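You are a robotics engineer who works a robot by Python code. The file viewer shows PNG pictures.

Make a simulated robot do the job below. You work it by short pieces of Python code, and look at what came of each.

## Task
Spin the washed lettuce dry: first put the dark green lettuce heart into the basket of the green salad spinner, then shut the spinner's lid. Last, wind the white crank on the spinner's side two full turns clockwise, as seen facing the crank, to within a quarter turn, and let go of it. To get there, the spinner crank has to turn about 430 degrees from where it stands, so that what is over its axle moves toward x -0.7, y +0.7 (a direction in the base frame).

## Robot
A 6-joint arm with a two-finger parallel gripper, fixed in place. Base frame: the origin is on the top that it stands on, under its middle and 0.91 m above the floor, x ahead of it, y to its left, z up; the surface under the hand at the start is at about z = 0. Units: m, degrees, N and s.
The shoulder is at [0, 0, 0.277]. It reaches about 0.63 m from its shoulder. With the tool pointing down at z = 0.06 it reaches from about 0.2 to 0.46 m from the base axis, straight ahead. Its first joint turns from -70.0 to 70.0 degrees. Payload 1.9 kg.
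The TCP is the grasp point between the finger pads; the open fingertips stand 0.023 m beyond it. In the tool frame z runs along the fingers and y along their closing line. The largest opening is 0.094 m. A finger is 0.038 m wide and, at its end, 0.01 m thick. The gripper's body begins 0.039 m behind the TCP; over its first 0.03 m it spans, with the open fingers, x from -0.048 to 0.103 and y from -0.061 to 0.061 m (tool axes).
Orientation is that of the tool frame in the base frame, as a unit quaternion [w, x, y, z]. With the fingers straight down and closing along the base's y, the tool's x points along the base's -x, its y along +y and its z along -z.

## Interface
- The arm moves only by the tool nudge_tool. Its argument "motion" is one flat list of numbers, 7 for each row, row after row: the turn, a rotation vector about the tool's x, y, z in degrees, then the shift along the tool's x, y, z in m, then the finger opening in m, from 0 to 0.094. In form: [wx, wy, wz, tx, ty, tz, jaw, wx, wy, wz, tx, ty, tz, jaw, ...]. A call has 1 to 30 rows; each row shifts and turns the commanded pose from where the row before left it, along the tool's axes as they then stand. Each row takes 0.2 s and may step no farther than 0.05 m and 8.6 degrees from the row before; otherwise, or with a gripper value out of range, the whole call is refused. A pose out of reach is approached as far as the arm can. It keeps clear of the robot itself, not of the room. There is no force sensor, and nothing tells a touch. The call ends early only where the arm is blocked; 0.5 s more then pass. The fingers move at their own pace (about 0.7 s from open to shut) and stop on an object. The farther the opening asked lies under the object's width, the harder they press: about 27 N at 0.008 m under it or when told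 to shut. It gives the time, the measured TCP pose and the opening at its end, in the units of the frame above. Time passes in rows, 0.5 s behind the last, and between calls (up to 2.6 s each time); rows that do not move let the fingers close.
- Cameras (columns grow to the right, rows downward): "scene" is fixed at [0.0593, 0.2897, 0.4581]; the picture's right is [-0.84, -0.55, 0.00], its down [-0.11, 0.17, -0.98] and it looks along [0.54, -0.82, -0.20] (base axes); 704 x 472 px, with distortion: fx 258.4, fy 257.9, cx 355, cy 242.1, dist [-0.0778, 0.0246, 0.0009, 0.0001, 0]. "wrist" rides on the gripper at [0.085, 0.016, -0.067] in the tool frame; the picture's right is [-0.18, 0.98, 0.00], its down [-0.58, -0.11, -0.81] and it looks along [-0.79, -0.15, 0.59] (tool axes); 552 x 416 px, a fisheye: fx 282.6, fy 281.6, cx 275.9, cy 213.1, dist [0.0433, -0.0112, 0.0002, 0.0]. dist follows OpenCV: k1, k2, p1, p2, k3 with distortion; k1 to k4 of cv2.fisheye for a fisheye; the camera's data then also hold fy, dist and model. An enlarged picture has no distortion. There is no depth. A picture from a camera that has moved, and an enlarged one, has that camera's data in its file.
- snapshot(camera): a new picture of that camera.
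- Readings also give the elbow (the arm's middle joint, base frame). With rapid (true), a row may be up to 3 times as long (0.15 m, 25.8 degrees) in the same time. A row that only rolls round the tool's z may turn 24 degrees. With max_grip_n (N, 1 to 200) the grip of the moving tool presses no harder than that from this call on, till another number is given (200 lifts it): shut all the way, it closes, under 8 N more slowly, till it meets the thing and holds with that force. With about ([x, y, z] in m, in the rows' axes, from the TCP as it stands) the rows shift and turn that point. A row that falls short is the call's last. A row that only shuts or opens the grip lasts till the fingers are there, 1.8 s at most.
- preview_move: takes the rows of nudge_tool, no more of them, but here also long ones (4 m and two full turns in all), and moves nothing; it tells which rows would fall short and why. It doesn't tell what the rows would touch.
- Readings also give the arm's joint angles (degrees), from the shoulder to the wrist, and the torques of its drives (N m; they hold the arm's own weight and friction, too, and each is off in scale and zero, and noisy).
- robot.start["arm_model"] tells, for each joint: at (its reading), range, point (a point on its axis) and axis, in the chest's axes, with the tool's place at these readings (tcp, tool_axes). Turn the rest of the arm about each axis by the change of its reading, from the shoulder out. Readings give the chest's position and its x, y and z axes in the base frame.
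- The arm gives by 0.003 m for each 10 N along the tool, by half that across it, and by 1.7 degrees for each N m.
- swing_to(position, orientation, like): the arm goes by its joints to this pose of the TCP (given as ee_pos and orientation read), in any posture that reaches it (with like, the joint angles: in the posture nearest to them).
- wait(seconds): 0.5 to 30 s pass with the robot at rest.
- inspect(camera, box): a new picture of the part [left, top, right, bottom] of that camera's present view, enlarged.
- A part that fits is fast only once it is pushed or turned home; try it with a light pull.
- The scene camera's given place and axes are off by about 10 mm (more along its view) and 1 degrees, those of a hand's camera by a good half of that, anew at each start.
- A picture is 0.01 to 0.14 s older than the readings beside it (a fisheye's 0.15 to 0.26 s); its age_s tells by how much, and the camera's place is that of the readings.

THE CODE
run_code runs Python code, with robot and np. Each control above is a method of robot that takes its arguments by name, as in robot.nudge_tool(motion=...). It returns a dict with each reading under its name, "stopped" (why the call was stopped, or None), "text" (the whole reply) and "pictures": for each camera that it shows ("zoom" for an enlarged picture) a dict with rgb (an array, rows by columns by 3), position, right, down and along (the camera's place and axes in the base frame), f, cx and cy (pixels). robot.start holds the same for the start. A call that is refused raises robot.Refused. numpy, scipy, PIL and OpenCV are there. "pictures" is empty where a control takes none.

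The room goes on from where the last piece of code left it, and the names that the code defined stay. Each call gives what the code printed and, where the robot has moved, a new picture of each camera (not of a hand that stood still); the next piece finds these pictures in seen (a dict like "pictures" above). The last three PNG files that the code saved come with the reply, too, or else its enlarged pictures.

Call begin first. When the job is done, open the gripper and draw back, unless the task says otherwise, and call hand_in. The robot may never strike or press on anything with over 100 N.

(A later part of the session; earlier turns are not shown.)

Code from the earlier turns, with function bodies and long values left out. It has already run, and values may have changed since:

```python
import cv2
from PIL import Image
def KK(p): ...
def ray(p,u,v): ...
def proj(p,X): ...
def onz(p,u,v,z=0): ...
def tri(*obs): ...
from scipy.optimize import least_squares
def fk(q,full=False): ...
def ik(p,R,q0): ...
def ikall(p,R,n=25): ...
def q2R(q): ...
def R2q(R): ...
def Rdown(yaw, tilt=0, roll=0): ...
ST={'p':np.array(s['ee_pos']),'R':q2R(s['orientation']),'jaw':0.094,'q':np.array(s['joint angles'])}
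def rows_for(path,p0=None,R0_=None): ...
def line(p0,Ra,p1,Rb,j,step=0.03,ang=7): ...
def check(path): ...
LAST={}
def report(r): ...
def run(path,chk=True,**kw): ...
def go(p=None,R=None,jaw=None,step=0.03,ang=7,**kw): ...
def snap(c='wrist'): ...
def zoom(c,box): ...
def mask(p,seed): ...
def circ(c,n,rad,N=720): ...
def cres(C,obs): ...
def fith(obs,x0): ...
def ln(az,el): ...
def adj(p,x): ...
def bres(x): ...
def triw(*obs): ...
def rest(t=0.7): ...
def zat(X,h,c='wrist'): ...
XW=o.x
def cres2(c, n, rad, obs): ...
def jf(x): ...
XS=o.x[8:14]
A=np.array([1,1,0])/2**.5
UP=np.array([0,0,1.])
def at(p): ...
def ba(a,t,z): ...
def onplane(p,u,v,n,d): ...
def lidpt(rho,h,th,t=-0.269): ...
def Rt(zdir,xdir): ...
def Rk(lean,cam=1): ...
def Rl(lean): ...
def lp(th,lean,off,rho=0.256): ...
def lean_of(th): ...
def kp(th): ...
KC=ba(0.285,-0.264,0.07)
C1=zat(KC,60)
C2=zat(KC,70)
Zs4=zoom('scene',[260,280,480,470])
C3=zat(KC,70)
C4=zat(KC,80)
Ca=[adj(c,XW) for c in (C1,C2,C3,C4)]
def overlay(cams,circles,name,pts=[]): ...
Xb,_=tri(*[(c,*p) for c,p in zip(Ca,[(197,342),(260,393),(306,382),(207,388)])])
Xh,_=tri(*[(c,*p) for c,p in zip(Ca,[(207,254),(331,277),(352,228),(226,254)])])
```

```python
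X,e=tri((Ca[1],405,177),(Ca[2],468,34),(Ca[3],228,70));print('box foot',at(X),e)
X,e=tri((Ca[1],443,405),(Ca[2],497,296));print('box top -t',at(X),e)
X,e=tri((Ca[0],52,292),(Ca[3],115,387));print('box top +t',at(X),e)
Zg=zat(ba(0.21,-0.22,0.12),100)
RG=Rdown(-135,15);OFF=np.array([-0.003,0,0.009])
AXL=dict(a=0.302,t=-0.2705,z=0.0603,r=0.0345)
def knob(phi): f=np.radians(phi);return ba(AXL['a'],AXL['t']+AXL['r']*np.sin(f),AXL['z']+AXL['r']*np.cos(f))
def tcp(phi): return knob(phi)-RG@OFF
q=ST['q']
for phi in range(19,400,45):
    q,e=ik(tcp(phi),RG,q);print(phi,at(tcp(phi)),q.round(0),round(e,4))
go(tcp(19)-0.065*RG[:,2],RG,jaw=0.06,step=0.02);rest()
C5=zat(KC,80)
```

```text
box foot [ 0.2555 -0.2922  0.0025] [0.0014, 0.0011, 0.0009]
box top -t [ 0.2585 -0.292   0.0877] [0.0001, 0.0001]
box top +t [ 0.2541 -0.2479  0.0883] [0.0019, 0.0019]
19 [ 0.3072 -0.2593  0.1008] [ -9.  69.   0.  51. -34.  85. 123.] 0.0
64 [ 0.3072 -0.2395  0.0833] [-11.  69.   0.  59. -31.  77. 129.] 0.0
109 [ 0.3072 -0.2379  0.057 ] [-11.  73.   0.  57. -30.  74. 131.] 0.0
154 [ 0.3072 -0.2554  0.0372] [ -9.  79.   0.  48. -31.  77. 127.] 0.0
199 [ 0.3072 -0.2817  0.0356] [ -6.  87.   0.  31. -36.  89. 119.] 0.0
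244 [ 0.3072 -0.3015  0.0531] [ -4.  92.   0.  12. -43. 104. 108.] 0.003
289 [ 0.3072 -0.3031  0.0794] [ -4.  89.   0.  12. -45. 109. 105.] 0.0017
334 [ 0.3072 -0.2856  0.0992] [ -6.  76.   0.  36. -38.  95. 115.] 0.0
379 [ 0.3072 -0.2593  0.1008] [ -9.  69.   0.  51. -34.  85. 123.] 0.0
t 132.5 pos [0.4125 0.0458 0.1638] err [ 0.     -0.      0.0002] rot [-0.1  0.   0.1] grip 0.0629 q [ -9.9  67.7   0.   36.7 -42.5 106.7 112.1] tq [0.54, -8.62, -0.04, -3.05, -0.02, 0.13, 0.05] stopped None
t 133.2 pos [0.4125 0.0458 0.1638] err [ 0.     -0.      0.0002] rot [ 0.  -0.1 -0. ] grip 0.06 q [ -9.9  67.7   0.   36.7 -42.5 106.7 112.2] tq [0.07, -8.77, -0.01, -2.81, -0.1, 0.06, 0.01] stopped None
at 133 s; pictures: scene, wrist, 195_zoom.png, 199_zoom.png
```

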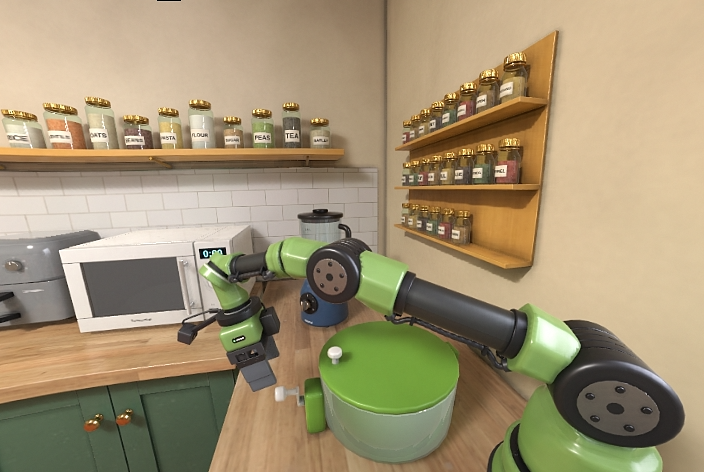

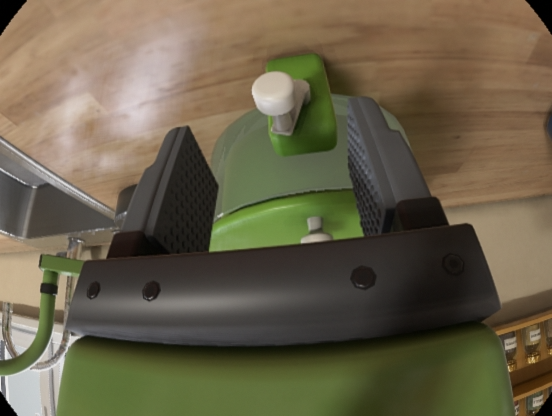

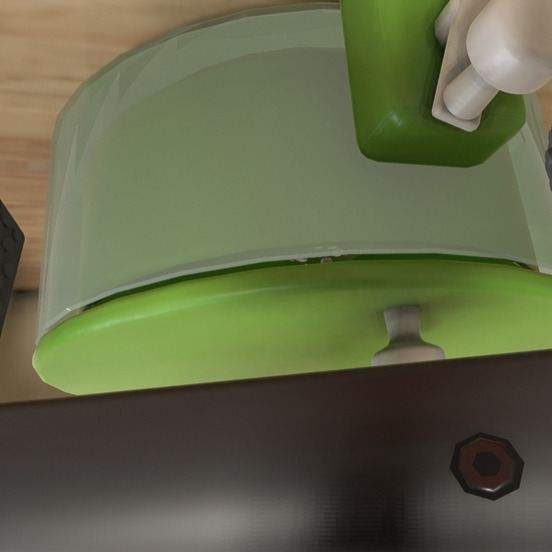

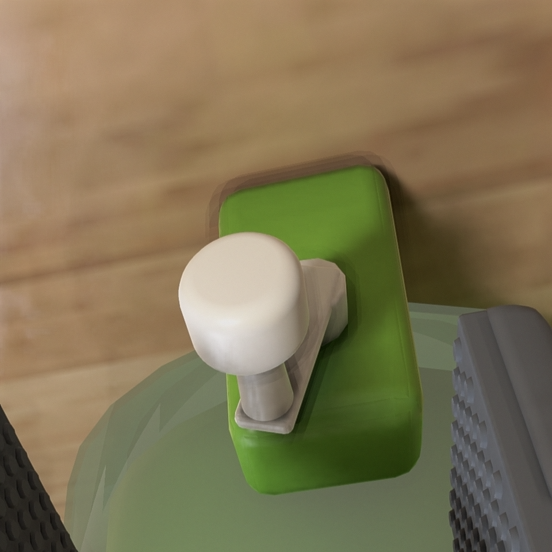

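```python
RG=Rdown(-135,6)
q=ST['q']
for phi in range(19,400,45):
    q,e=ik(tcp(phi),RG,q);print(phi,at(tcp(phi)),q.round(0),round(e,4))
go(ba(0.32,-0.16,0.18),Rdown(-100,10),jaw=0.094)
go(ba(0.25,-0.08,0.16),Rdown(-65,25))
go(ba(0.22,-0.07,0.105),Rdown(-62,36),step=0.02);rest()
W16=snap();Zg2=zat(ba(0.11,-0.17,0.12),130)
```

```text
19 [ 0.3059 -0.2593  0.1016] [ -6.  63.   0.  65. -23.  67. 126.] 0.0
64 [ 0.3059 -0.2395  0.0841] [ -8.  63.   0.  71. -21.  59. 131.] 0.0
109 [ 0.3059 -0.2379  0.0577] [ -9.  67.   0.  70. -20.  56. 132.] 0.0
154 [ 0.3059 -0.2554  0.0379] [ -7.  72.   0.  63. -20.  58. 130.] 0.0
199 [ 0.3059 -0.2817  0.0363] [ -4.  77.   0.  52. -22.  65. 124.] 0.0
244 [ 0.3059 -0.3015  0.0538] [ -2.  78.   0.  43. -25.  74. 119.] 0.0
289 [ 0.3059 -0.3031  0.0802] [ -2.  74.   0.  45. -26.  77. 117.] 0.0
334 [ 0.3059 -0.2856  0.0999] [ -4.  67.   0.  55. -25.  73. 120.] 0.0
379 [ 0.3059 -0.2593  0.1016] [ -6.  63.   0.  65. -23.  67. 126.] 0.0
t 134.9 pos [0.338  0.1137 0.1801] err [-0.0014  0.0006  0.0001] rot [-0.  -0.1  0.1] grip 0.094 q [-22.3  43.6   0.   83.1 -28.9  69.2 108.8] tq [-0.11, -7.81, -0.02, -2.33, 0.0, 0.01, -0.04] stopped None
t 136.8 pos [0.2338 0.1194 0.159 ] err [ 0.0005 -0.0008 -0.001 ] rot [-0.2 -0.1  0.2] grip 0.094 q [-42.1  32.8   0.  120.  -50.5  48.2 126.2] tq [-0.37, -5.34, -0.06, -1.94, -0.07, 0.27, -0.02] stopped None
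t 138.2 pos [0.2055 0.1056 0.105 ] err [ 0.0004 -0.0005  0.    ] rot [0.1 0.1 0.1] grip 0.094 q [-50.3  46.    0.  127.4 -71.8  45.1 158.5] tq [-0.36, -5.14, -0.01, -0.4, -0.13, 0.54, 0.05] stopped None
t 138.9 pos [0.2054 0.1055 0.1049] err [ 0.0003 -0.0006 -0.0001] rot [0.1 0.1 0.1] grip 0.094 q [-50.3  46.    0.  127.4 -71.7  45.1 158.5] tq [0.1, -5.7, -0.03, -0.63, -0.03, 0.45, 0.0] stopped None
at 139 s; pictures: scene, wrist, 207_zoom.png
```

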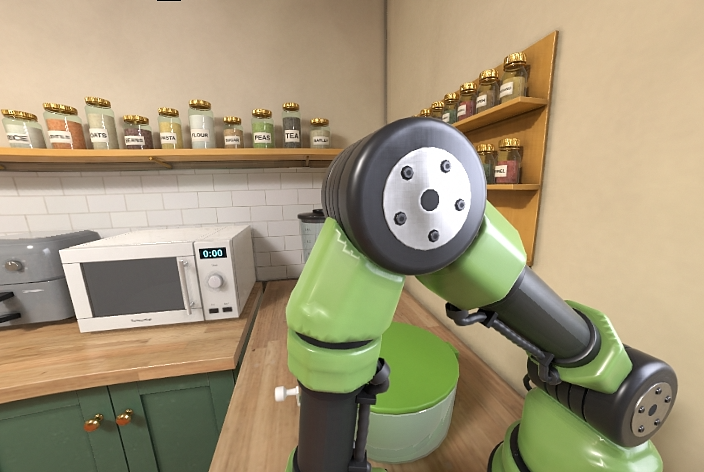

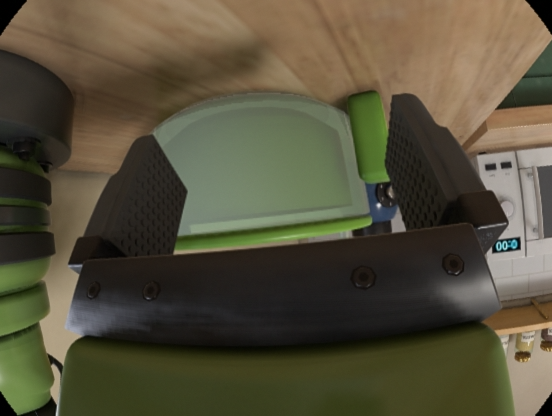

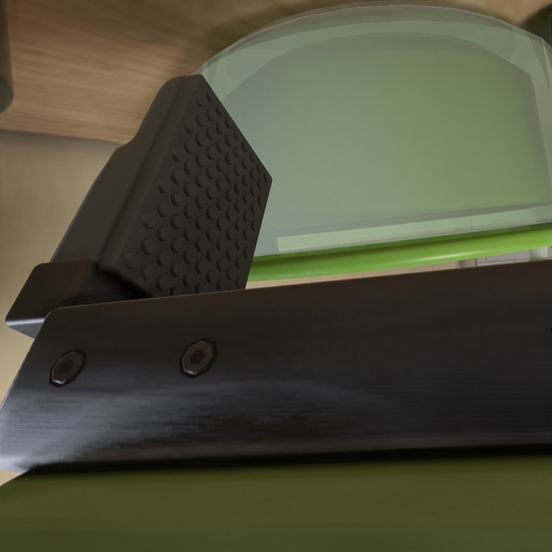

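```python
go(ba(0.22,-0.07,0.116),step=0.02);rest()
Zg3=zoom('wrist',[165,130,385,300])
Za=adj(Zg3,XW);im=np.ascontiguousarray(Zg3['rgb']).copy()
for z,col in ((0.117,(255,0,0)),(0.133,(0,0,255))):
    uv=proj(Za,circ(ba(0.099,-0.27,z),UP,0.131,200));cv2.polylines(im,[(uv*16).round().astype(np.int32)],True,col,1,cv2.LINE_AA,4)
Image.fromarray(np.vstack([Zg3['rgb'][200:380],im[200:380]])).resize((1104,720),Image.LANCZOS).save('seam.png')
```

```text
t 139.5 pos [0.2049 0.1055 0.1169] err [-0.0002 -0.0006  0.0009] rot [0.2 0.1 0. ] grip 0.094 q [-50.4  43.4   0.  128.1 -70.   46.2 155.6] tq [0.01, -5.89, -0.05, -0.52, 0.03, 0.54, -0.03] stopped None
t 140.2 pos [0.2048 0.1054 0.1171] err [-0.0003 -0.0007  0.0011] rot [-0.   0.   0.1] grip 0.094 q [-50.4  43.3   0.  128.1 -69.9  46.3 155.5] tq [0.09, -5.38, -0.03, -0.72, -0.06, 0.44, 0.02] stopped None
at 140 s; pictures: scene, wrist, seam.png
```

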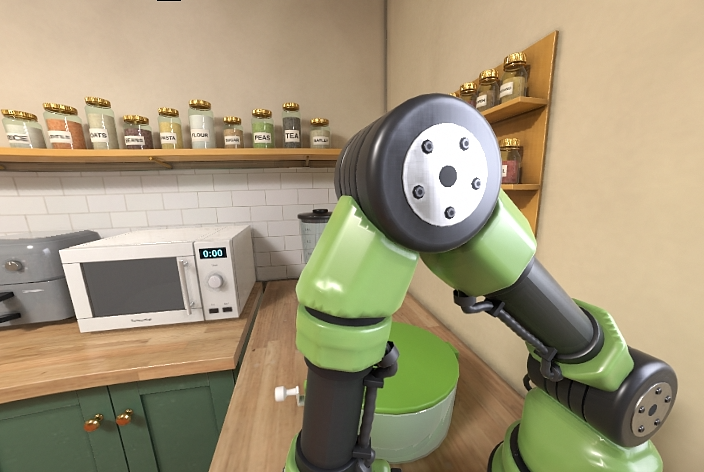

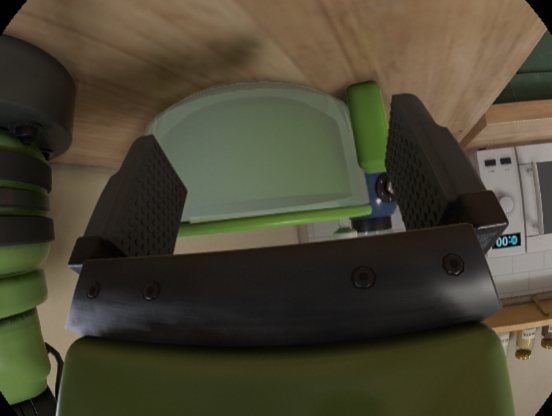

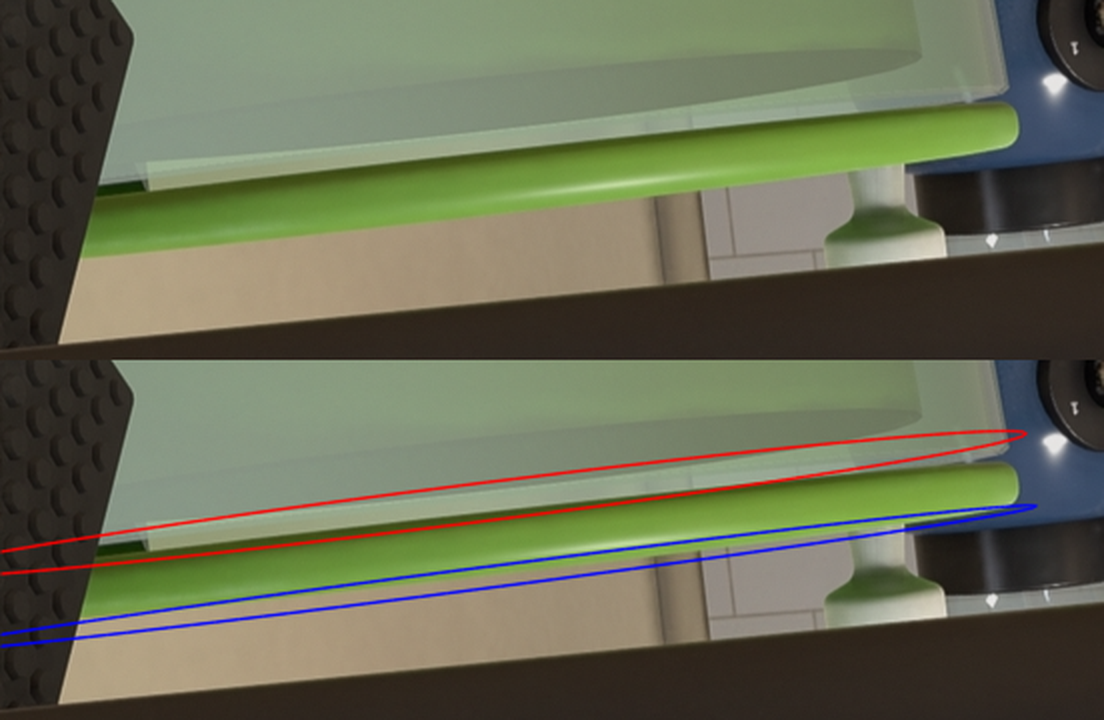

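```python
go(ba(0.25,-0.08,0.17),Rdown(-65,25),step=0.02)
go(ba(0.32,-0.17,0.18),Rdown(-105,10))
go(tcp(19)-0.06*RG[:,2],RG,jaw=0.05,step=0.02)
go(tcp(19),RG,step=0.01);rest()
C6=zat(knob(19),80)
Rm=q2R(LAST['r']['orientation']);pm=np.array(LAST['r']['ee_pos'])
Xb_=Xb.copy()
overlay([adj(C6,XW)],[(Xb,0.006,(255,0,0)),(Xb+0.021*A,0.012,(255,0,0)),(Xb+0.034*A,0.012,(255,0,0)),(Xh,0.009,(0,0,255))],'ov.png')
Image.fromarray(zoom('scene',[235,340,345,440])['rgb']).save('sc.png')
```

```text
t 141.6 pos [0.2336 0.1203 0.1705] err [0.0003 0.0001 0.0005] rot [ 0.2 -0.   0.1] grip 0.094 q [-42.2  31.    0.  119.5 -49.3  50.2 123.4] tq [-0.19, -5.93, -0.05, -1.98, -0.09, 0.26, -0.02] stopped None
t 143.5 pos [0.3479 0.1065 0.182 ] err [0.0014 0.0004 0.002 ] rot [0.1 0.1 0.1] grip 0.094 q [-20.8  45.2   0.   79.8 -29.1  72.  110.6] tq [0.41, -7.4, -0.04, -2.83, -0.02, 0.02, 0.03] stopped None
t 145.3 pos [0.4044 0.0378 0.1622] err [0.0003 0.0004 0.001 ] rot [0.2 0.2 0.2] grip 0.0618 q [ -6.8  56.8   0.   60.3 -26.6  80.1 120.4] tq [-0.47, -8.27, -0.01, -2.98, -0.09, 0.1, 0.05] stopped None
t 147.4 pos [0.3999 0.0334 0.1013] err [ 0.0002  0.0004 -0.0003] rot [0.2 0.2 0.2] grip 0.0501 q [ -6.2  63.    0.   64.7 -22.6  67.1 125.1] tq [-0.3, -8.94, 0.02, -2.39, 0.07, -0.06, 0.05] stopped None
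t 148.1 pos [0.3998 0.0336 0.1016] err [0.0001 0.0006 0.    ] rot [0.2 0.2 0.2] grip 0.0501 q [ -6.3  62.9   0.   64.8 -22.6  67.  125.2] tq [0.07, -8.45, -0.03, -2.6, -0.03, 0.04, 0.01] stopped None
at 148 s; pictures: scene, wrist, ov.png, sc.png
```

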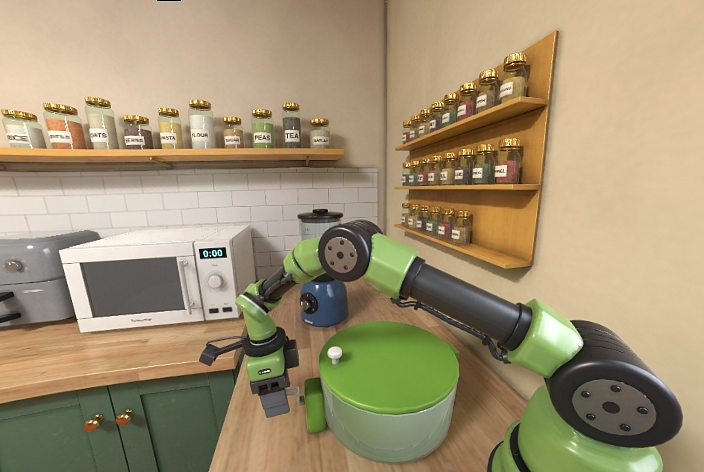

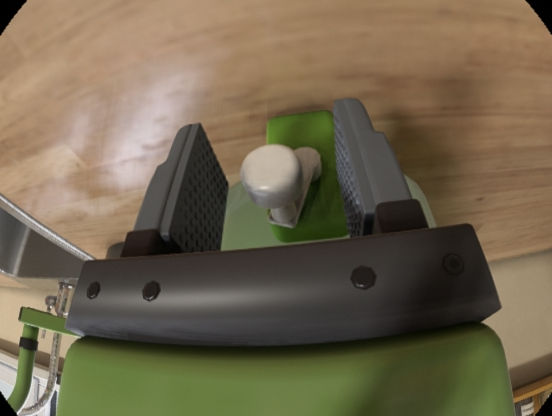

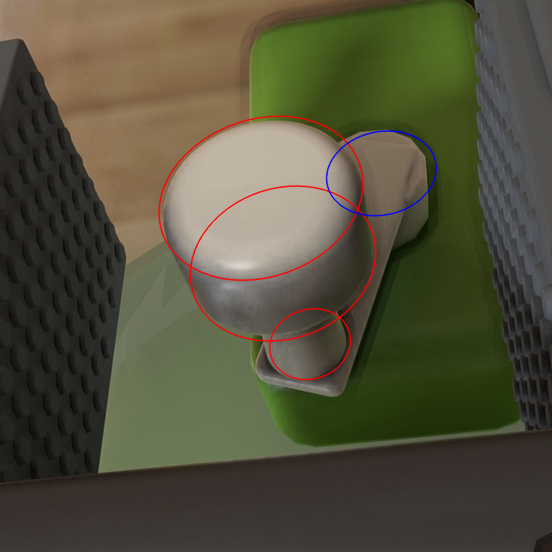

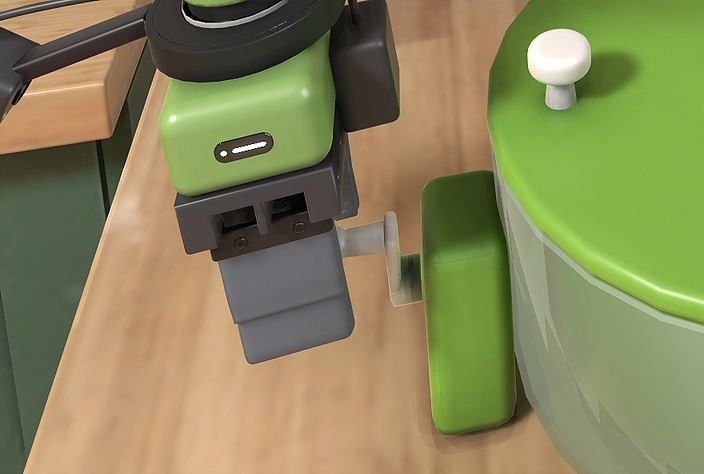

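```python
go(jaw=0.0,max_grip_n=10);rest(0.8)
def model_check(phi,name):
    c=zat(knob(phi)-0.012*A,95);kb=knob(phi)-0.028*A;hb=ba(0.272,AXL['t'],AXL['z'])
    overlay([adj(c,XW)],[(kb,0.006,(255,0,0)),(kb+0.034*A,0.012,(255,0,0)),(hb,0.009,(0,0,255))],name);return c
G0=model_check(19,'g0.png')
def turn(a,b,st=5):
    n=int(np.ceil(abs(b-a)/st));return run([(tcp(f),RG,0.0) for f in np.linspace(a,b,n+1)[1:]])
turn(19,55);rest()
turn(55,90);rest()
G1=model_check(90,'g1.png')
Image.fromarray(zoom('scene',[235,350,345,450])['rgb']).save('sc.png')
```

```text
t 150.8 pos [0.3997 0.0338 0.1015] err [ 0.      0.0008 -0.0001] rot [0.2 0.2 0.2] grip 0.0236 q [ -6.3  62.9   0.   64.8 -22.5  67.  125.2] tq [0.08, -8.46, -0.04, -2.56, -0.03, 0.03, 0.01] stopped None
t 151.6 pos [0.3997 0.0338 0.1015] err [ 0.      0.0008 -0.0001] rot [0.2 0.2 0.2] grip 0.0236 q [ -6.3  62.9   0.   64.8 -22.6  67.  125.2] tq [0.06, -8.47, -0.01, -2.51, -0.01, 0.02, 0.01] stopped None
t 153.6 pos [0.3885 0.0455 0.0916] err [0.0009 0.0005 0.0029] rot [-0.1 -0.1  0.3] grip 0.0237 q [ -8.1  62.2   0.   70.3 -21.   61.  129.4] tq [-0.89, -6.72, -0.03, -1.66, 0.5, 0.34, 0.01] stopped None
t 154.4 pos [0.3884 0.0456 0.0915] err [0.0008 0.0006 0.0028] rot [-0.1 -0.1  0.3] grip 0.0236 q [ -8.1  62.2   0.   70.3 -21.   61.1 129.4] tq [-0.76, -7.03, -0.05, -1.66, 0.41, 0.37, 0.04] stopped None
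t 156.3 pos [0.3838 0.05   0.0692] err [0.0006 0.0006 0.0003] rot [-0.1 -0.1 -0.1] grip 0.0236 q [ -9.   64.6   0.   71.6 -19.9  56.9 132.1] tq [0.61, -6.87, -0.03, -2.01, -0.26, -0.34, 0.02] stopped None
t 157.1 pos [0.3838 0.05   0.069 ] err [0.0006 0.0006 0.0001] rot [-0.1  0.2 -0.1] grip 0.0234 q [ -9.   64.7   0.   71.6 -20.   56.9 132.1] tq [0.9, -7.17, -0.04, -2.19, -0.25, -0.22, -0.03] stopped None
at 157 s; pictures: scene, wrist, g0.png, g1.png, sc.png
```

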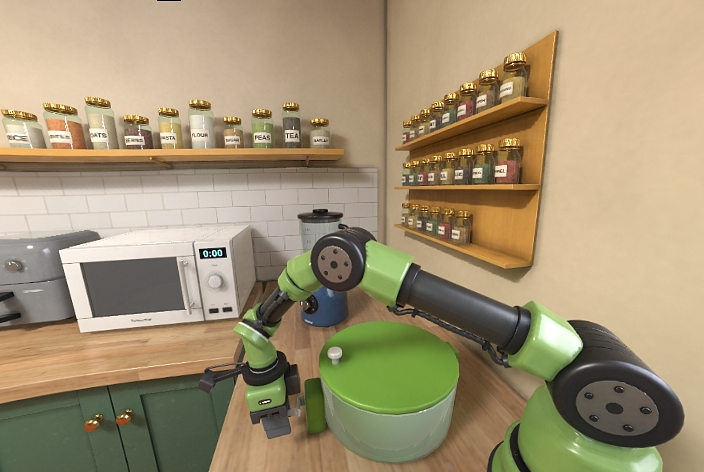

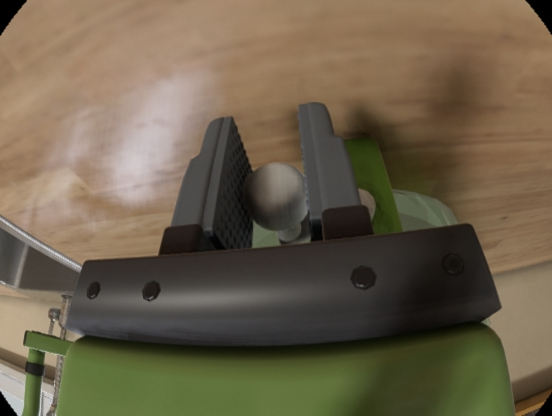

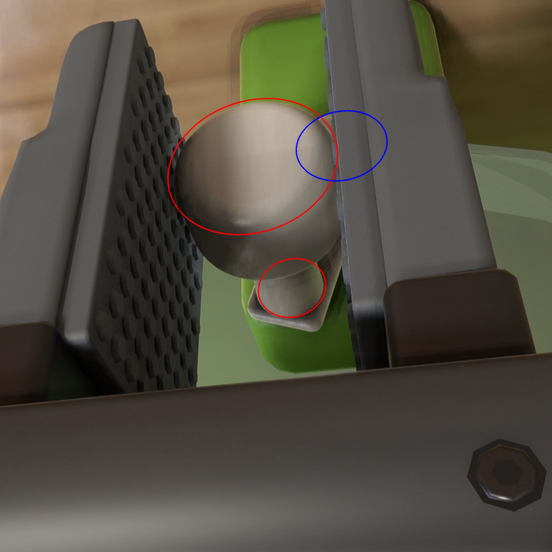

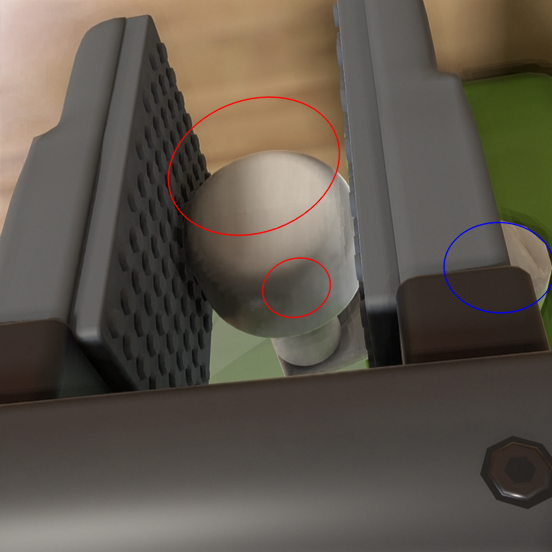

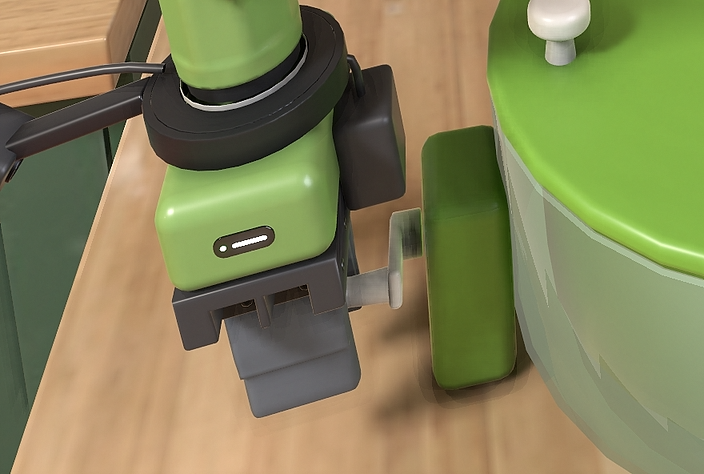

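```python
def ang_from(c,u,v,a=0.274):
    X=at(onplane(adj(c,XW),u,v,A,a));dt,dz=X[1]-AXL['t'],X[2]-AXL['z'];return X,np.degrees(np.arctan2(dt,dz))%360,np.hypot(dt,dz)
print(ang_from(G0,292,291),ang_from(G1,306,337))
go(jaw=0.036);rest(0.8)
G2=model_check(78,'g2.png')
```

```text
(array([ 0.274 , -0.2593,  0.0938]), np.float64(18.416086715379894), np.float64(0.03530283314971641)) (array([ 0.274 , -0.2373,  0.0704]), np.float64(73.15841267636449), np.float64(0.034717411654632956))
t 157.7 pos [0.3843 0.0484 0.0703] err [ 0.0011 -0.001   0.0014] rot [-0.1  0.2 -0.1] grip 0.0365 q [ -8.9  64.8   0.   71.4 -20.   57.  132. ] tq [0.27, -8.63, -0.02, -2.55, 0.01, 0.1, -0.03] stopped None
t 158.5 pos [0.3845 0.0485 0.0707] err [ 0.0013 -0.0009  0.0018] rot [-0.1  0.2 -0.1] grip 0.0365 q [ -8.9  64.8   0.   71.4 -20.   57.1 132. ] tq [0.08, -8.34, -0.03, -2.34, -0.01, 0.03, 0.02] stopped None
at 159 s; pictures: scene, wrist, g2.png
```

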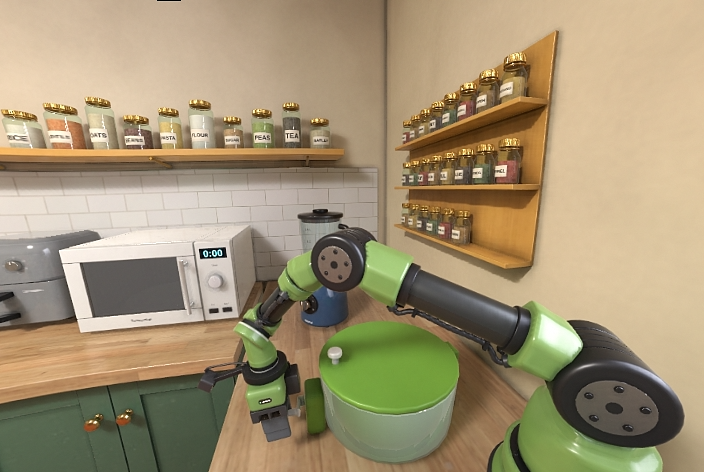

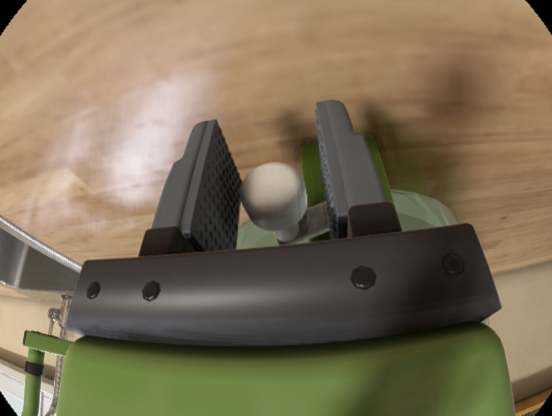

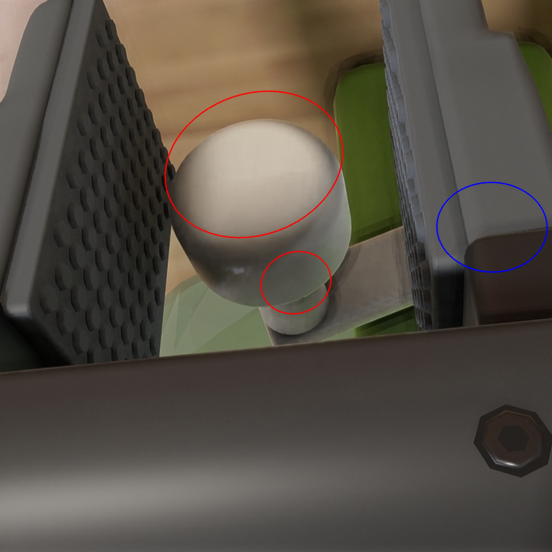

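```python
AXL.update(t=-0.270,z=0.060,r=0.035)
def tcpd(phi,d): return knob(phi)-RG@np.array([-0.003,0,d])
def seg(f0,f1,d0,d1,force=7,st=4,name='g.png'):
    go(tcpd(f0,d0),RG,jaw=0.036,step=0.006)
    go(jaw=0.0,max_grip_n=force);rest(0.5)
    n=int(np.ceil(abs(f1-f0)/st))
    run([(tcpd(f0+(f1-f0)*k/n,d0+(d1-d0)*k/n),RG,0.0) for k in range(1,n+1)]);rest(0.6)
    go(jaw=0.036);rest(0.6)
    return model_check(f1,name)
G3=seg(73,120,0.0145,0.004)
```

```text
t 159.7 pos [0.3851 0.0502 0.0842] err [ 0.0011  0.0007 -0.0001] rot [-0.1  0.2 -0.1] grip 0.0365 q [ -9.   62.6   0.   71.5 -20.6  59.5 131.1] tq [0.22, -8.67, -0.04, -2.12, -0.02, -0.06, 0.01] stopped None
t 161.0 pos [0.3851 0.0501 0.0844] err [0.0011 0.0006 0.0001] rot [-0.1  0.2  0.1] grip 0.0236 q [ -8.9  62.6   0.   71.5 -20.5  59.6 130.9] tq [1.12, -8.24, -0.01, -2.56, -0.38, -0.16, -0.01] stopped None
t 161.5 pos [0.3851 0.0501 0.0844] err [0.0011 0.0006 0.0001] rot [-0.1  0.2  0.1] grip 0.0236 q [ -8.9  62.6   0.   71.5 -20.5  59.6 130.9] tq [1.06, -8.31, 0.01, -2.48, -0.38, -0.16, -0.01] stopped None
t 164.5 pos [0.3881 0.0471 0.049 ] err [0.0027 0.0006 0.0028] rot [-0.1 -0.2  0.1] grip 0.0236 q [ -8.5  68.8   0.   68.8 -19.8  55.1 132.5] tq [0.4, -5.76, 0.0, -1.3, 0.03, 0.24, 0.05] stopped None
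t 165.2 pos [0.3881 0.0471 0.0487] err [0.0027 0.0006 0.0025] rot [-0.1 -0.2  0.1] grip 0.0235 q [ -8.5  68.8   0.   68.7 -19.8  55.  132.5] tq [0.25, -6.23, -0.01, -1.12, 0.04, 0.31, 0.0] stopped None
t 165.8 pos [0.3868 0.0461 0.047 ] err [ 0.0014 -0.0004  0.0008] rot [ 0.1 -0.1  0.1] grip 0.0356 q [ -8.3  69.    0.   69.1 -19.2  54.7 132. ] tq [0.54, -8.82, -0.02, -2.0, 0.08, -0.04, -0.03] stopped None
t 166.3 pos [0.3868 0.0459 0.0473] err [ 0.0014 -0.0006  0.0011] rot [ 0.2 -0.1  0.1] grip 0.0356 q [ -8.2  68.9   0.   69.1 -19.2  54.7 132. ] tq [0.07, -8.36, -0.04, -2.3, -0.03, 0.04, 0.01] stopped None
at 166 s; pictures: scene, wrist, g.png
```

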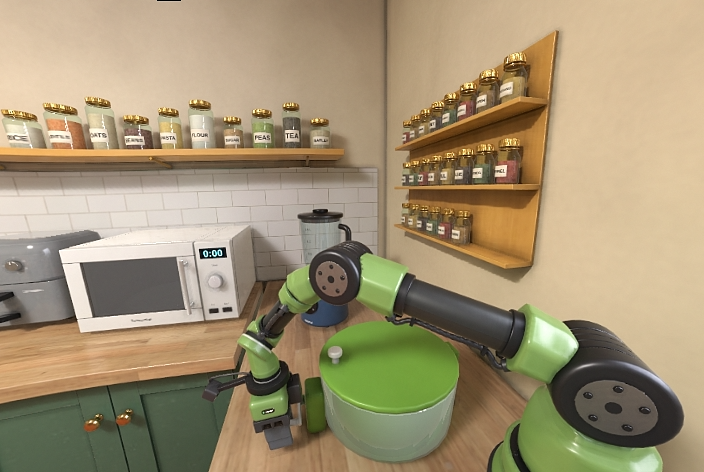

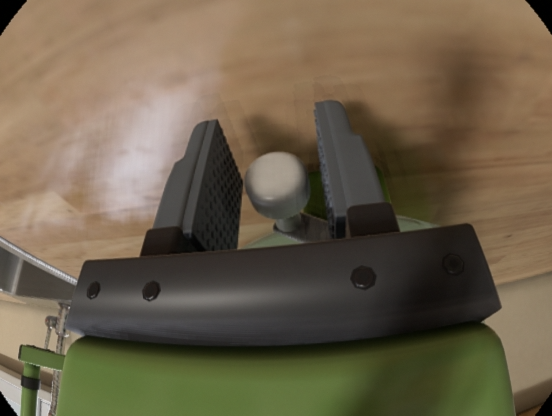

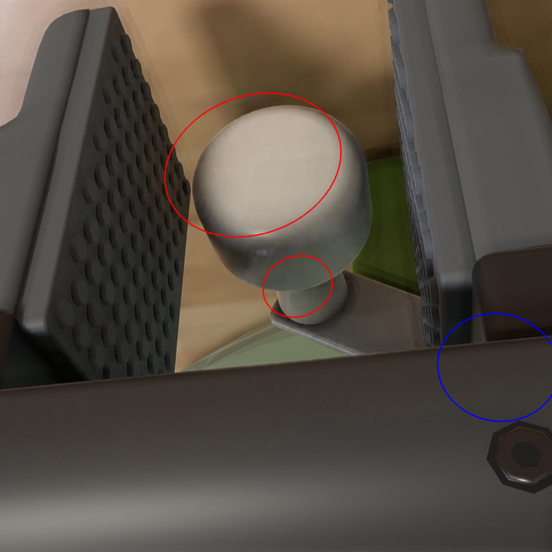

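```python
print(ang_from(G3,312,295))
G4=seg(120,160,0.0145,0.007,name='g4.png')
Image.fromarray(zoom('scene',[235,370,345,470])['rgb']).save('sc.png')
```

```text
(array([ 0.274 , -0.2422,  0.0448]), np.float64(118.69521647200305), np.float64(0.03171415245080656))
t 167.1 pos [0.3871 0.0457 0.0555] err [ 0.0009 -0.0015 -0.0011] rot [ 0.1 -0.1  0.1] grip 0.0356 q [ -8.3  67.4   0.   69.4 -19.5  56.2 131.4] tq [-0.01, -8.8, -0.04, -2.16, -0.08, 0.12, -0.03] stopped None
t 168.3 pos [0.3871 0.0456 0.0556] err [ 0.0009 -0.0016 -0.001 ] rot [ 0.1 -0.1  0.2] grip 0.0235 q [ -8.3  67.3   0.   69.4 -19.6  56.2 131.4] tq [-1.27, -8.47, -0.05, -1.73, 0.32, 0.18, 0.1] stopped None
t 168.8 pos [0.3869 0.0458 0.0556] err [ 0.0007 -0.0014 -0.001 ] rot [ 0.1 -0.1  0.2] grip 0.0235 q [ -8.3  67.3   0.   69.5 -19.6  56.1 131.5] tq [-0.89, -8.23, 0.0, -2.04, 0.33, 0.22, 0.06] stopped None
t 171.3 pos [0.3985 0.0338 0.0356] err [-0.0001  0.0001  0.0018] rot [ 0.1 -0.1  0.1] grip 0.0237 q [ -6.4  73.2   0.   62.  -20.2  57.8 129.1] tq [1.37, -6.92, 0.01, -2.2, -0.28, -0.04, -0.07] stopped None
t 172.0 pos [0.3986 0.0337 0.0353] err [-0.     -0.      0.0015] rot [ 0.1 -0.1  0.1] grip 0.0232 q [ -6.4  73.3   0.   61.9 -20.2  57.9 129.1] tq [1.02, -7.3, -0.04, -2.0, -0.28, -0.07, -0.02] stopped None
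t 172.6 pos [0.3974 0.0346 0.0348] err [-0.0012  0.0009  0.001 ] rot [ 0.1 -0.1  0.1] grip 0.0364 q [ -6.4  73.5   0.   61.8 -20.2  57.7 129.2] tq [0.24, -9.07, 0.0, -2.13, 0.06, -0.06, 0.01] stopped None
t 173.2 pos [0.3973 0.0345 0.035 ] err [-0.0013  0.0008  0.0012] rot [ 0.1 -0.1  0.1] grip 0.0364 q [ -6.4  73.4   0.   61.9 -20.2  57.6 129.2] tq [0.06, -8.68, -0.05, -2.36, -0.02, 0.04, 0.01] stopped None
at 173 s; pictures: scene, wrist, g4.png, sc.png
```

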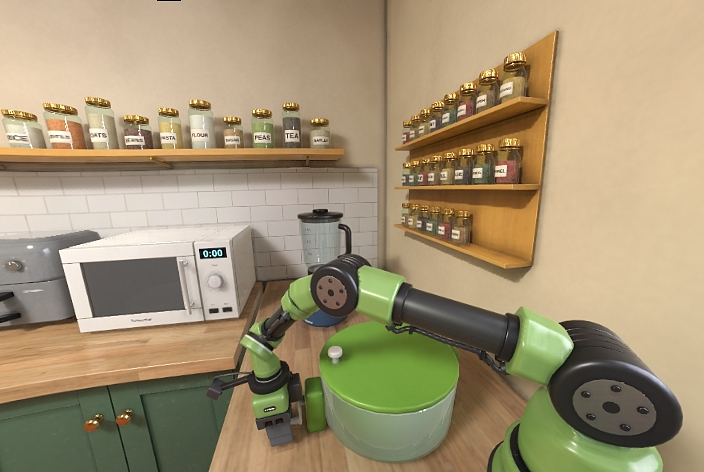

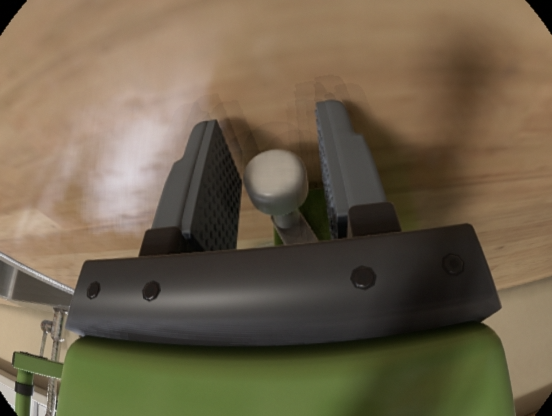

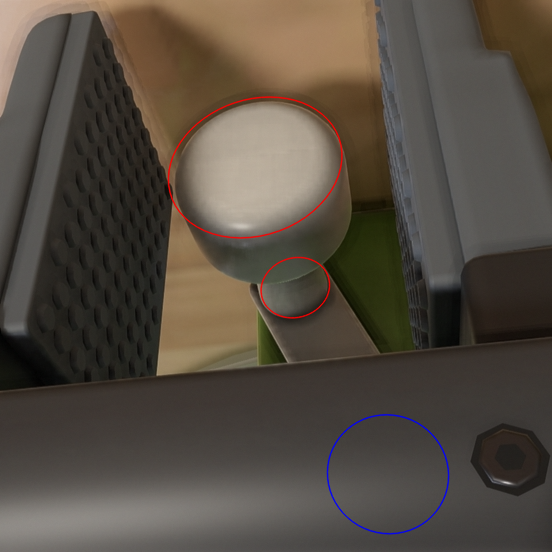

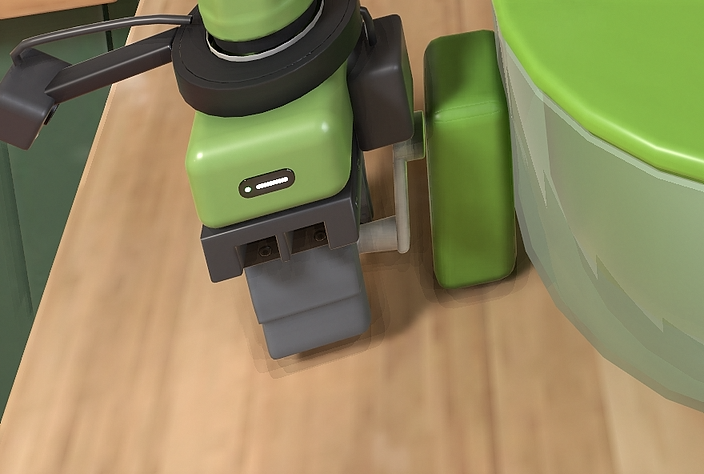

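```python
G5=seg(160,205,0.0155,0.007,name='g5.png')
G6=seg(205,240,0.008,0.008,name='g6.png')
```

```text
t 174.0 pos [0.3991 0.034  0.0426] err [-0.0002 -0.0003  0.0004] rot [ 0.1 -0.1  0.1] grip 0.0364 q [ -6.5  72.2   0.   62.2 -20.4  58.7 128.8] tq [0.04, -9.09, -0.05, -2.16, -0.05, 0.1, -0.02] stopped None
t 175.4 pos [0.3991 0.0339 0.0429] err [-0.0002 -0.0004  0.0007] rot [ 0.1 -0.1  0.1] grip 0.0238 q [ -6.5  72.2   0.   62.3 -20.4  58.7 128.8] tq [0.14, -8.62, -0.04, -2.37, -0.02, 0.04, 0.0] stopped None
t 175.9 pos [0.3991 0.0339 0.0429] err [-0.0002 -0.0004  0.0007] rot [ 0.1 -0.1  0.1] grip 0.0238 q [ -6.5  72.2   0.   62.3 -20.4  58.7 128.8] tq [0.12, -8.6, -0.03, -2.34, -0.02, 0.03, 0.01] stopped None
t 178.8 pos [0.4176 0.0158 0.0354] err [0.     0.001  0.0005] rot [ 0.2 -0.1 -0. ] grip 0.0236 q [ -3.6  77.8   0.   50.5 -22.6  65.9 123.4] tq [1.49, -8.65, 0.0, -2.87, -0.49, -0.15, -0.1] stopped None
t 179.4 pos [0.4177 0.0156 0.0354] err [0.0001 0.0008 0.0005] rot [ 0.2 -0.1 -0.1] grip 0.0235 q [ -3.6  77.9   0.   50.4 -22.6  65.9 123.4] tq [1.16, -9.04, -0.05, -2.62, -0.45, -0.18, -0.06] stopped None
t 179.9 pos [0.4178 0.0153 0.0354] err [0.0002 0.0005 0.0005] rot [ 0.2 -0.1 -0.1] grip 0.0357 q [ -3.6  77.9   0.   50.4 -22.6  65.9 123.4] tq [-0.12, -8.77, -0.02, -2.6, 0.01, 0.07, -0.01] stopped None
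t 180.5 pos [0.4177 0.0156 0.0354] err [0.0001 0.0008 0.0005] rot [ 0.2 -0.1 -0.1] grip 0.0357 q [ -3.6  77.9   0.   50.4 -22.6  65.9 123.4] tq [0.06, -8.94, -0.06, -2.54, -0.02, 0.03, 0.01] stopped None
t 181.1 pos [0.418  0.0158 0.0361] err [0.0004 0.0009 0.0002] rot [ 0.2 -0.1 -0.1] grip 0.0357 q [ -3.6  77.7   0.   50.5 -22.6  65.9 123.4] tq [0.08, -9.29, -0.06, -2.29, -0.05, 0.1, -0.02] stopped None
t 182.2 pos [0.4179 0.0158 0.0362] err [0.0003 0.0009 0.0003] rot [ 0.2 -0.1 -0. ] grip 0.0233 q [ -3.6  77.7   0.   50.5 -22.6  65.9 123.4] tq [0.1, -8.65, 0.0, -2.72, -0.03, 0.04, 0.0] stopped None
t 182.7 pos [0.4179 0.0158 0.0362] err [0.0003 0.0009 0.0003] rot [ 0.2 -0.1 -0. ] grip 0.0233 q [ -3.6  77.7   0.   50.5 -22.6  65.9 123.4] tq [0.11, -8.88, 0.01, -2.53, -0.02, 0.03, 0.01] stopped None
t 185.0 pos [0.4287 0.0028 0.0494] err [ 0.0001 -0.0011 -0.0007] rot [ 0.1 -0.1 -0.2] grip 0.0234 q [ -2.   78.5   0.   43.8 -24.8  73.  119.3] tq [-0.33, -12.1, -0.01, -4.66, -0.09, -0.18, -0.19] stopped None
t 185.6 pos [0.4288 0.0028 0.0493] err [ 0.0002 -0.0011 -0.0008] rot [ 0.1 -0.1 -0.2] grip 0.0234 q [ -2.   78.6   0.   43.7 -24.8  73.1 119.2] tq [-0.72, -12.5, -0.01, -4.44, 0.0, -0.25, -0.14] stopped None
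t 186.3 pos [0.4292 0.0029 0.0499] err [ 0.0006 -0.001  -0.0002] rot [ 0.1 -0.2  0.3] grip 0.0358 q [ -2.   78.5   0.   43.8 -24.8  73.  118.8] tq [0.13, -8.6, -0.05, -2.46, -0.01, -0.07, -0.03] stopped None
t 186.9 pos [0.4288 0.0028 0.0493] err [ 0.0002 -0.0011 -0.0008] rot [ 0.2 -0.1  0.3] grip 0.0358 q [ -2.   78.6   0.   43.8 -24.8  72.9 118.8] tq [0.08, -8.88, -0.05, -2.74, -0.03, 0.02, 0.01] stopped None
at 187 s; pictures: scene, wrist, g5.png, g6.png
```

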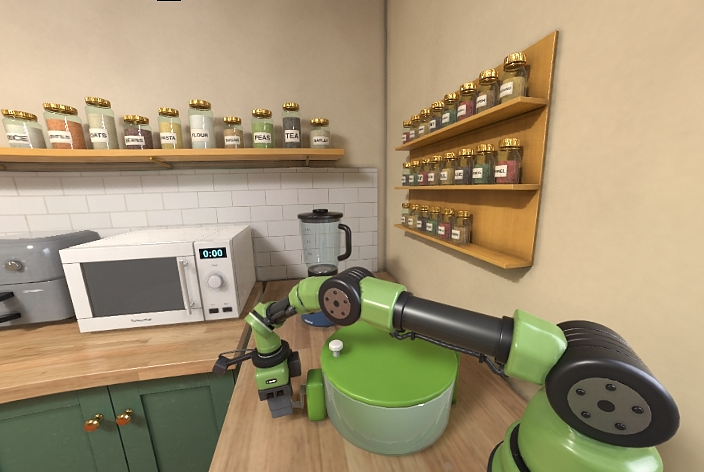

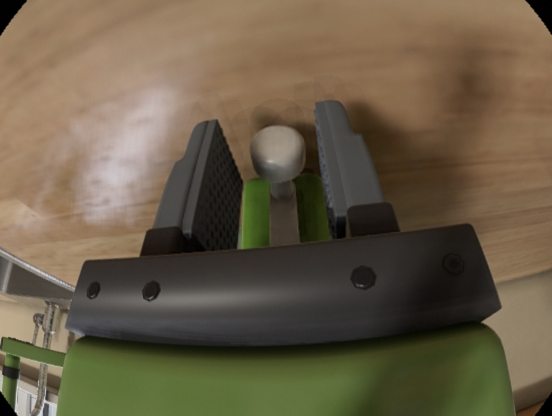

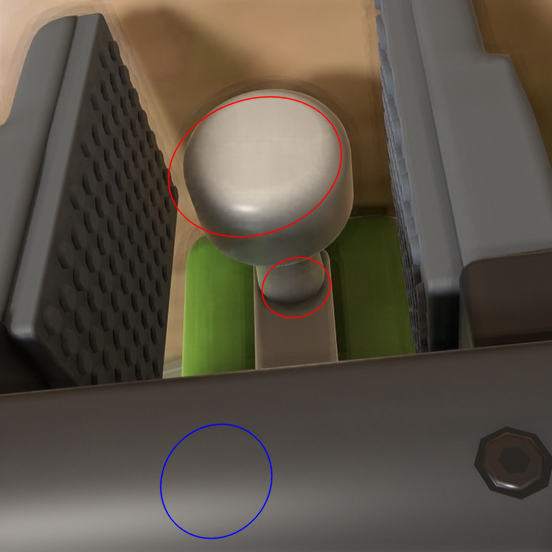

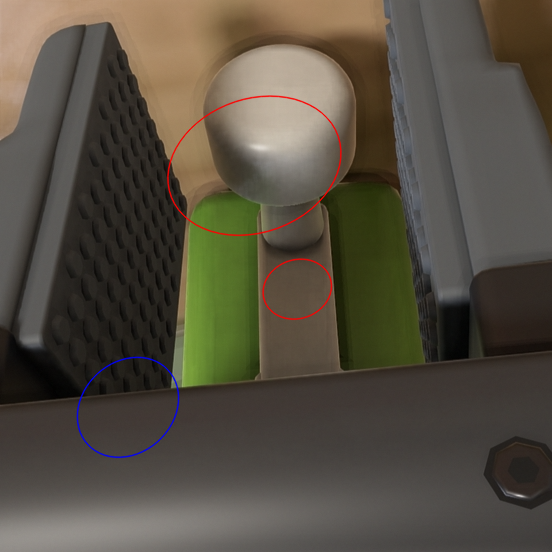

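```python
go(jaw=0.05);go(ST['p']+np.array([0.005,0.005,0.07]),step=0.015)
go(ba(0.315,-0.29,0.14),Rdown(-140),jaw=0.094);rest()
D1=zat(ba(0.28,-0.30,0.05),75)
go(ba(0.29,-0.25,0.13),Rdown(-65));rest()
D2=zat(ba(0.28,-0.30,0.05),75)
Zs5=zoom('scene',[260,280,480,470])
```

```text
t 187.4 pos [0.4288 0.0028 0.0493] err [ 0.0002 -0.0011 -0.0008] rot [ 0.2 -0.1  0.3] grip 0.0496 q [ -2.   78.6   0.   43.8 -24.8  72.9 118.8] tq [0.07, -9.03, -0.04, -2.71, -0.03, 0.02, 0.01] stopped None
t 189.1 pos [0.4339 0.0091 0.1192] err [ 0.0003  0.0002 -0.0009] rot [ 0.2 -0.1  0.3] grip 0.0496 q [ -2.6  69.8   0.   43.3 -28.6  84.5 114.5] tq [0.1, -8.78, -0.01, -3.06, -0.12, 0.09, -0.04] stopped None
t 190.1 pos [0.4278 0.0159 0.141 ] err [ 0.     -0.0018  0.001 ] rot [-0.   0.4  0.1] grip 0.094 q [ -2.3  61.7   0.   55.5 -20.8  74.4 121.3] tq [0.09, -8.81, -0.05, -3.0, 0.01, 0.06, -0.03] stopped None
t 190.8 pos [0.4278 0.0158 0.1409] err [ 0.     -0.0019  0.0009] rot [-0.   0.5  0.1] grip 0.094 q [ -2.3  61.7   0.   55.4 -20.8  74.5 121.2] tq [0.08, -8.68, -0.02, -2.89, 0.04, -0.02, 0.0] stopped None
t 193.6 pos [0.3835 0.0275 0.1305] err [ 0.0017 -0.0008  0.0005] rot [-0.2 -0.   0.1] grip 0.094 q [ -4.2  51.9   0.   80.7 -14.8  55.3  54.6] tq [0.5, -8.25, -0.01, -2.29, 0.14, -0.09, -0.04] stopped None
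t 194.3 pos [0.3834 0.0272 0.1306] err [ 0.0016 -0.0011  0.0006] rot [-0.2 -0.   0. ] grip 0.094 q [ -4.2  51.9   0.   80.7 -14.8  55.2  54.7] tq [0.06, -7.74, 0.0, -2.58, 0.03, 0.0, 0.02] stopped None
at 194 s; pictures: scene, wrist, 284_zoom.png, 288_zoom.png, 289_zoom.png
```

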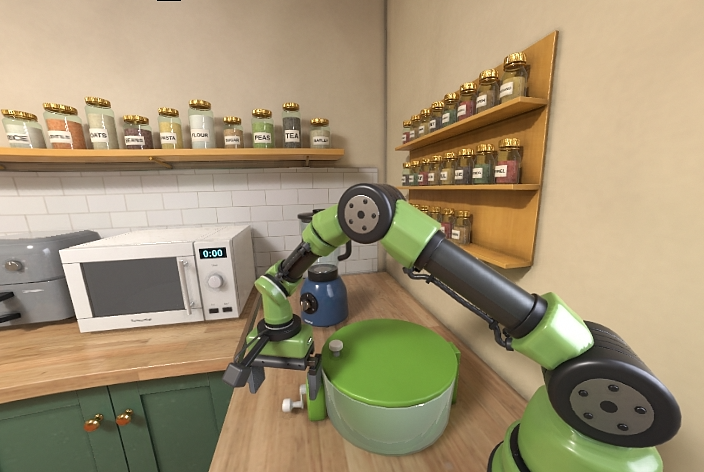

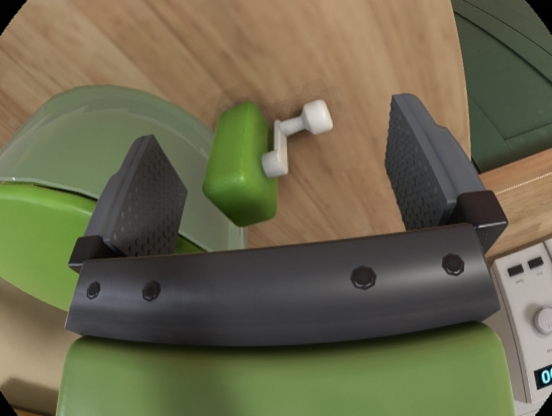

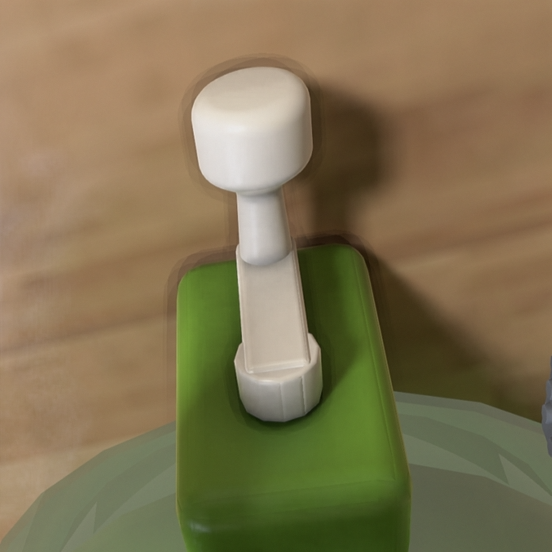

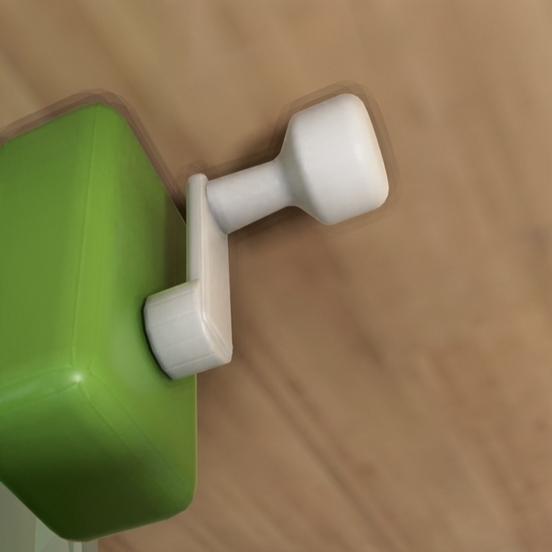

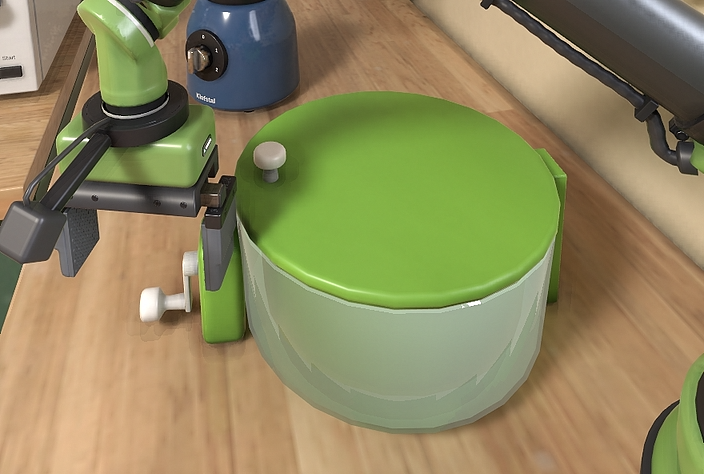

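```python
Da=[adj(D1,XW),adj(D2,XW)]
for nm,pts in dict(head=[(252,130),(334,159)],base=[(265,245),(217,205)],hub=[(279,352),(214,320)],boxtop=[(192,532),(77,377)],foot=[(183,272),(105,101)]).items():
    X,e=tri(*[(c,*p) for c,p in zip(Da,pts)]);print(nm,at(X),e)
Z4a,Z5a=adj(Zs4,XS),adj(Zs5,XS)
print('lid knob',at(onz(Z4a,267,168,0.157)),at(onz(Z5a,269,152,0.157)))
print('hinge blk',at(onz(Z4a,538,149,0.118)),at(onz(Z5a,544,149,0.118)))
def lidfit(c,pts):
    o=least_squares(lambda x:cres2(np.array([x[0],x[1],0.128]),UP,x[2],[(c,pts)]),[0.26,-0.12,0.13],x_scale=0.01);return at([o.x[0],o.x[1],0]),o.x[2]
print(lidfit(Z4a,[(229,190),(243,148),(290,113),(380,97),(470,113),(540,158),(564,205),(548,268),(490,311),(410,325),(320,308),(255,262)]))
print(lidfit(Z5a,[(237,175),(252,137),(300,105),(380,91),(470,107),(535,148),(559,200),(545,252),(495,294),(420,307),(330,294),(262,245)]))
```

```text
head [ 0.2953 -0.3022  0.0254] [0.0001, 0.0001]
base [ 0.2687 -0.2991  0.025 ] [0.0001, 0.0001]
hub [ 0.2667 -0.2993  0.0605] [0.0002, 0.0002]
boxtop [ 0.2527 -0.2753  0.0903] [0.0017, 0.0017]
foot [ 0.2545 -0.2754  0.005 ] [0.0002, 0.0002]
lid knob [ 0.2048 -0.2539  0.157 ] [ 0.2007 -0.2741  0.157 ]
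hinge blk [-0.0474 -0.2864  0.118 ] [-0.0527 -0.2852  0.118 ]
(array([ 0.1028, -0.2591,  0.    ]), np.float64(0.13389183902887242))
(array([ 0.0976, -0.27  ,  0.    ]), np.float64(0.13251486388855493))
at 194 s; pictures: none, as the robot has not moved
```

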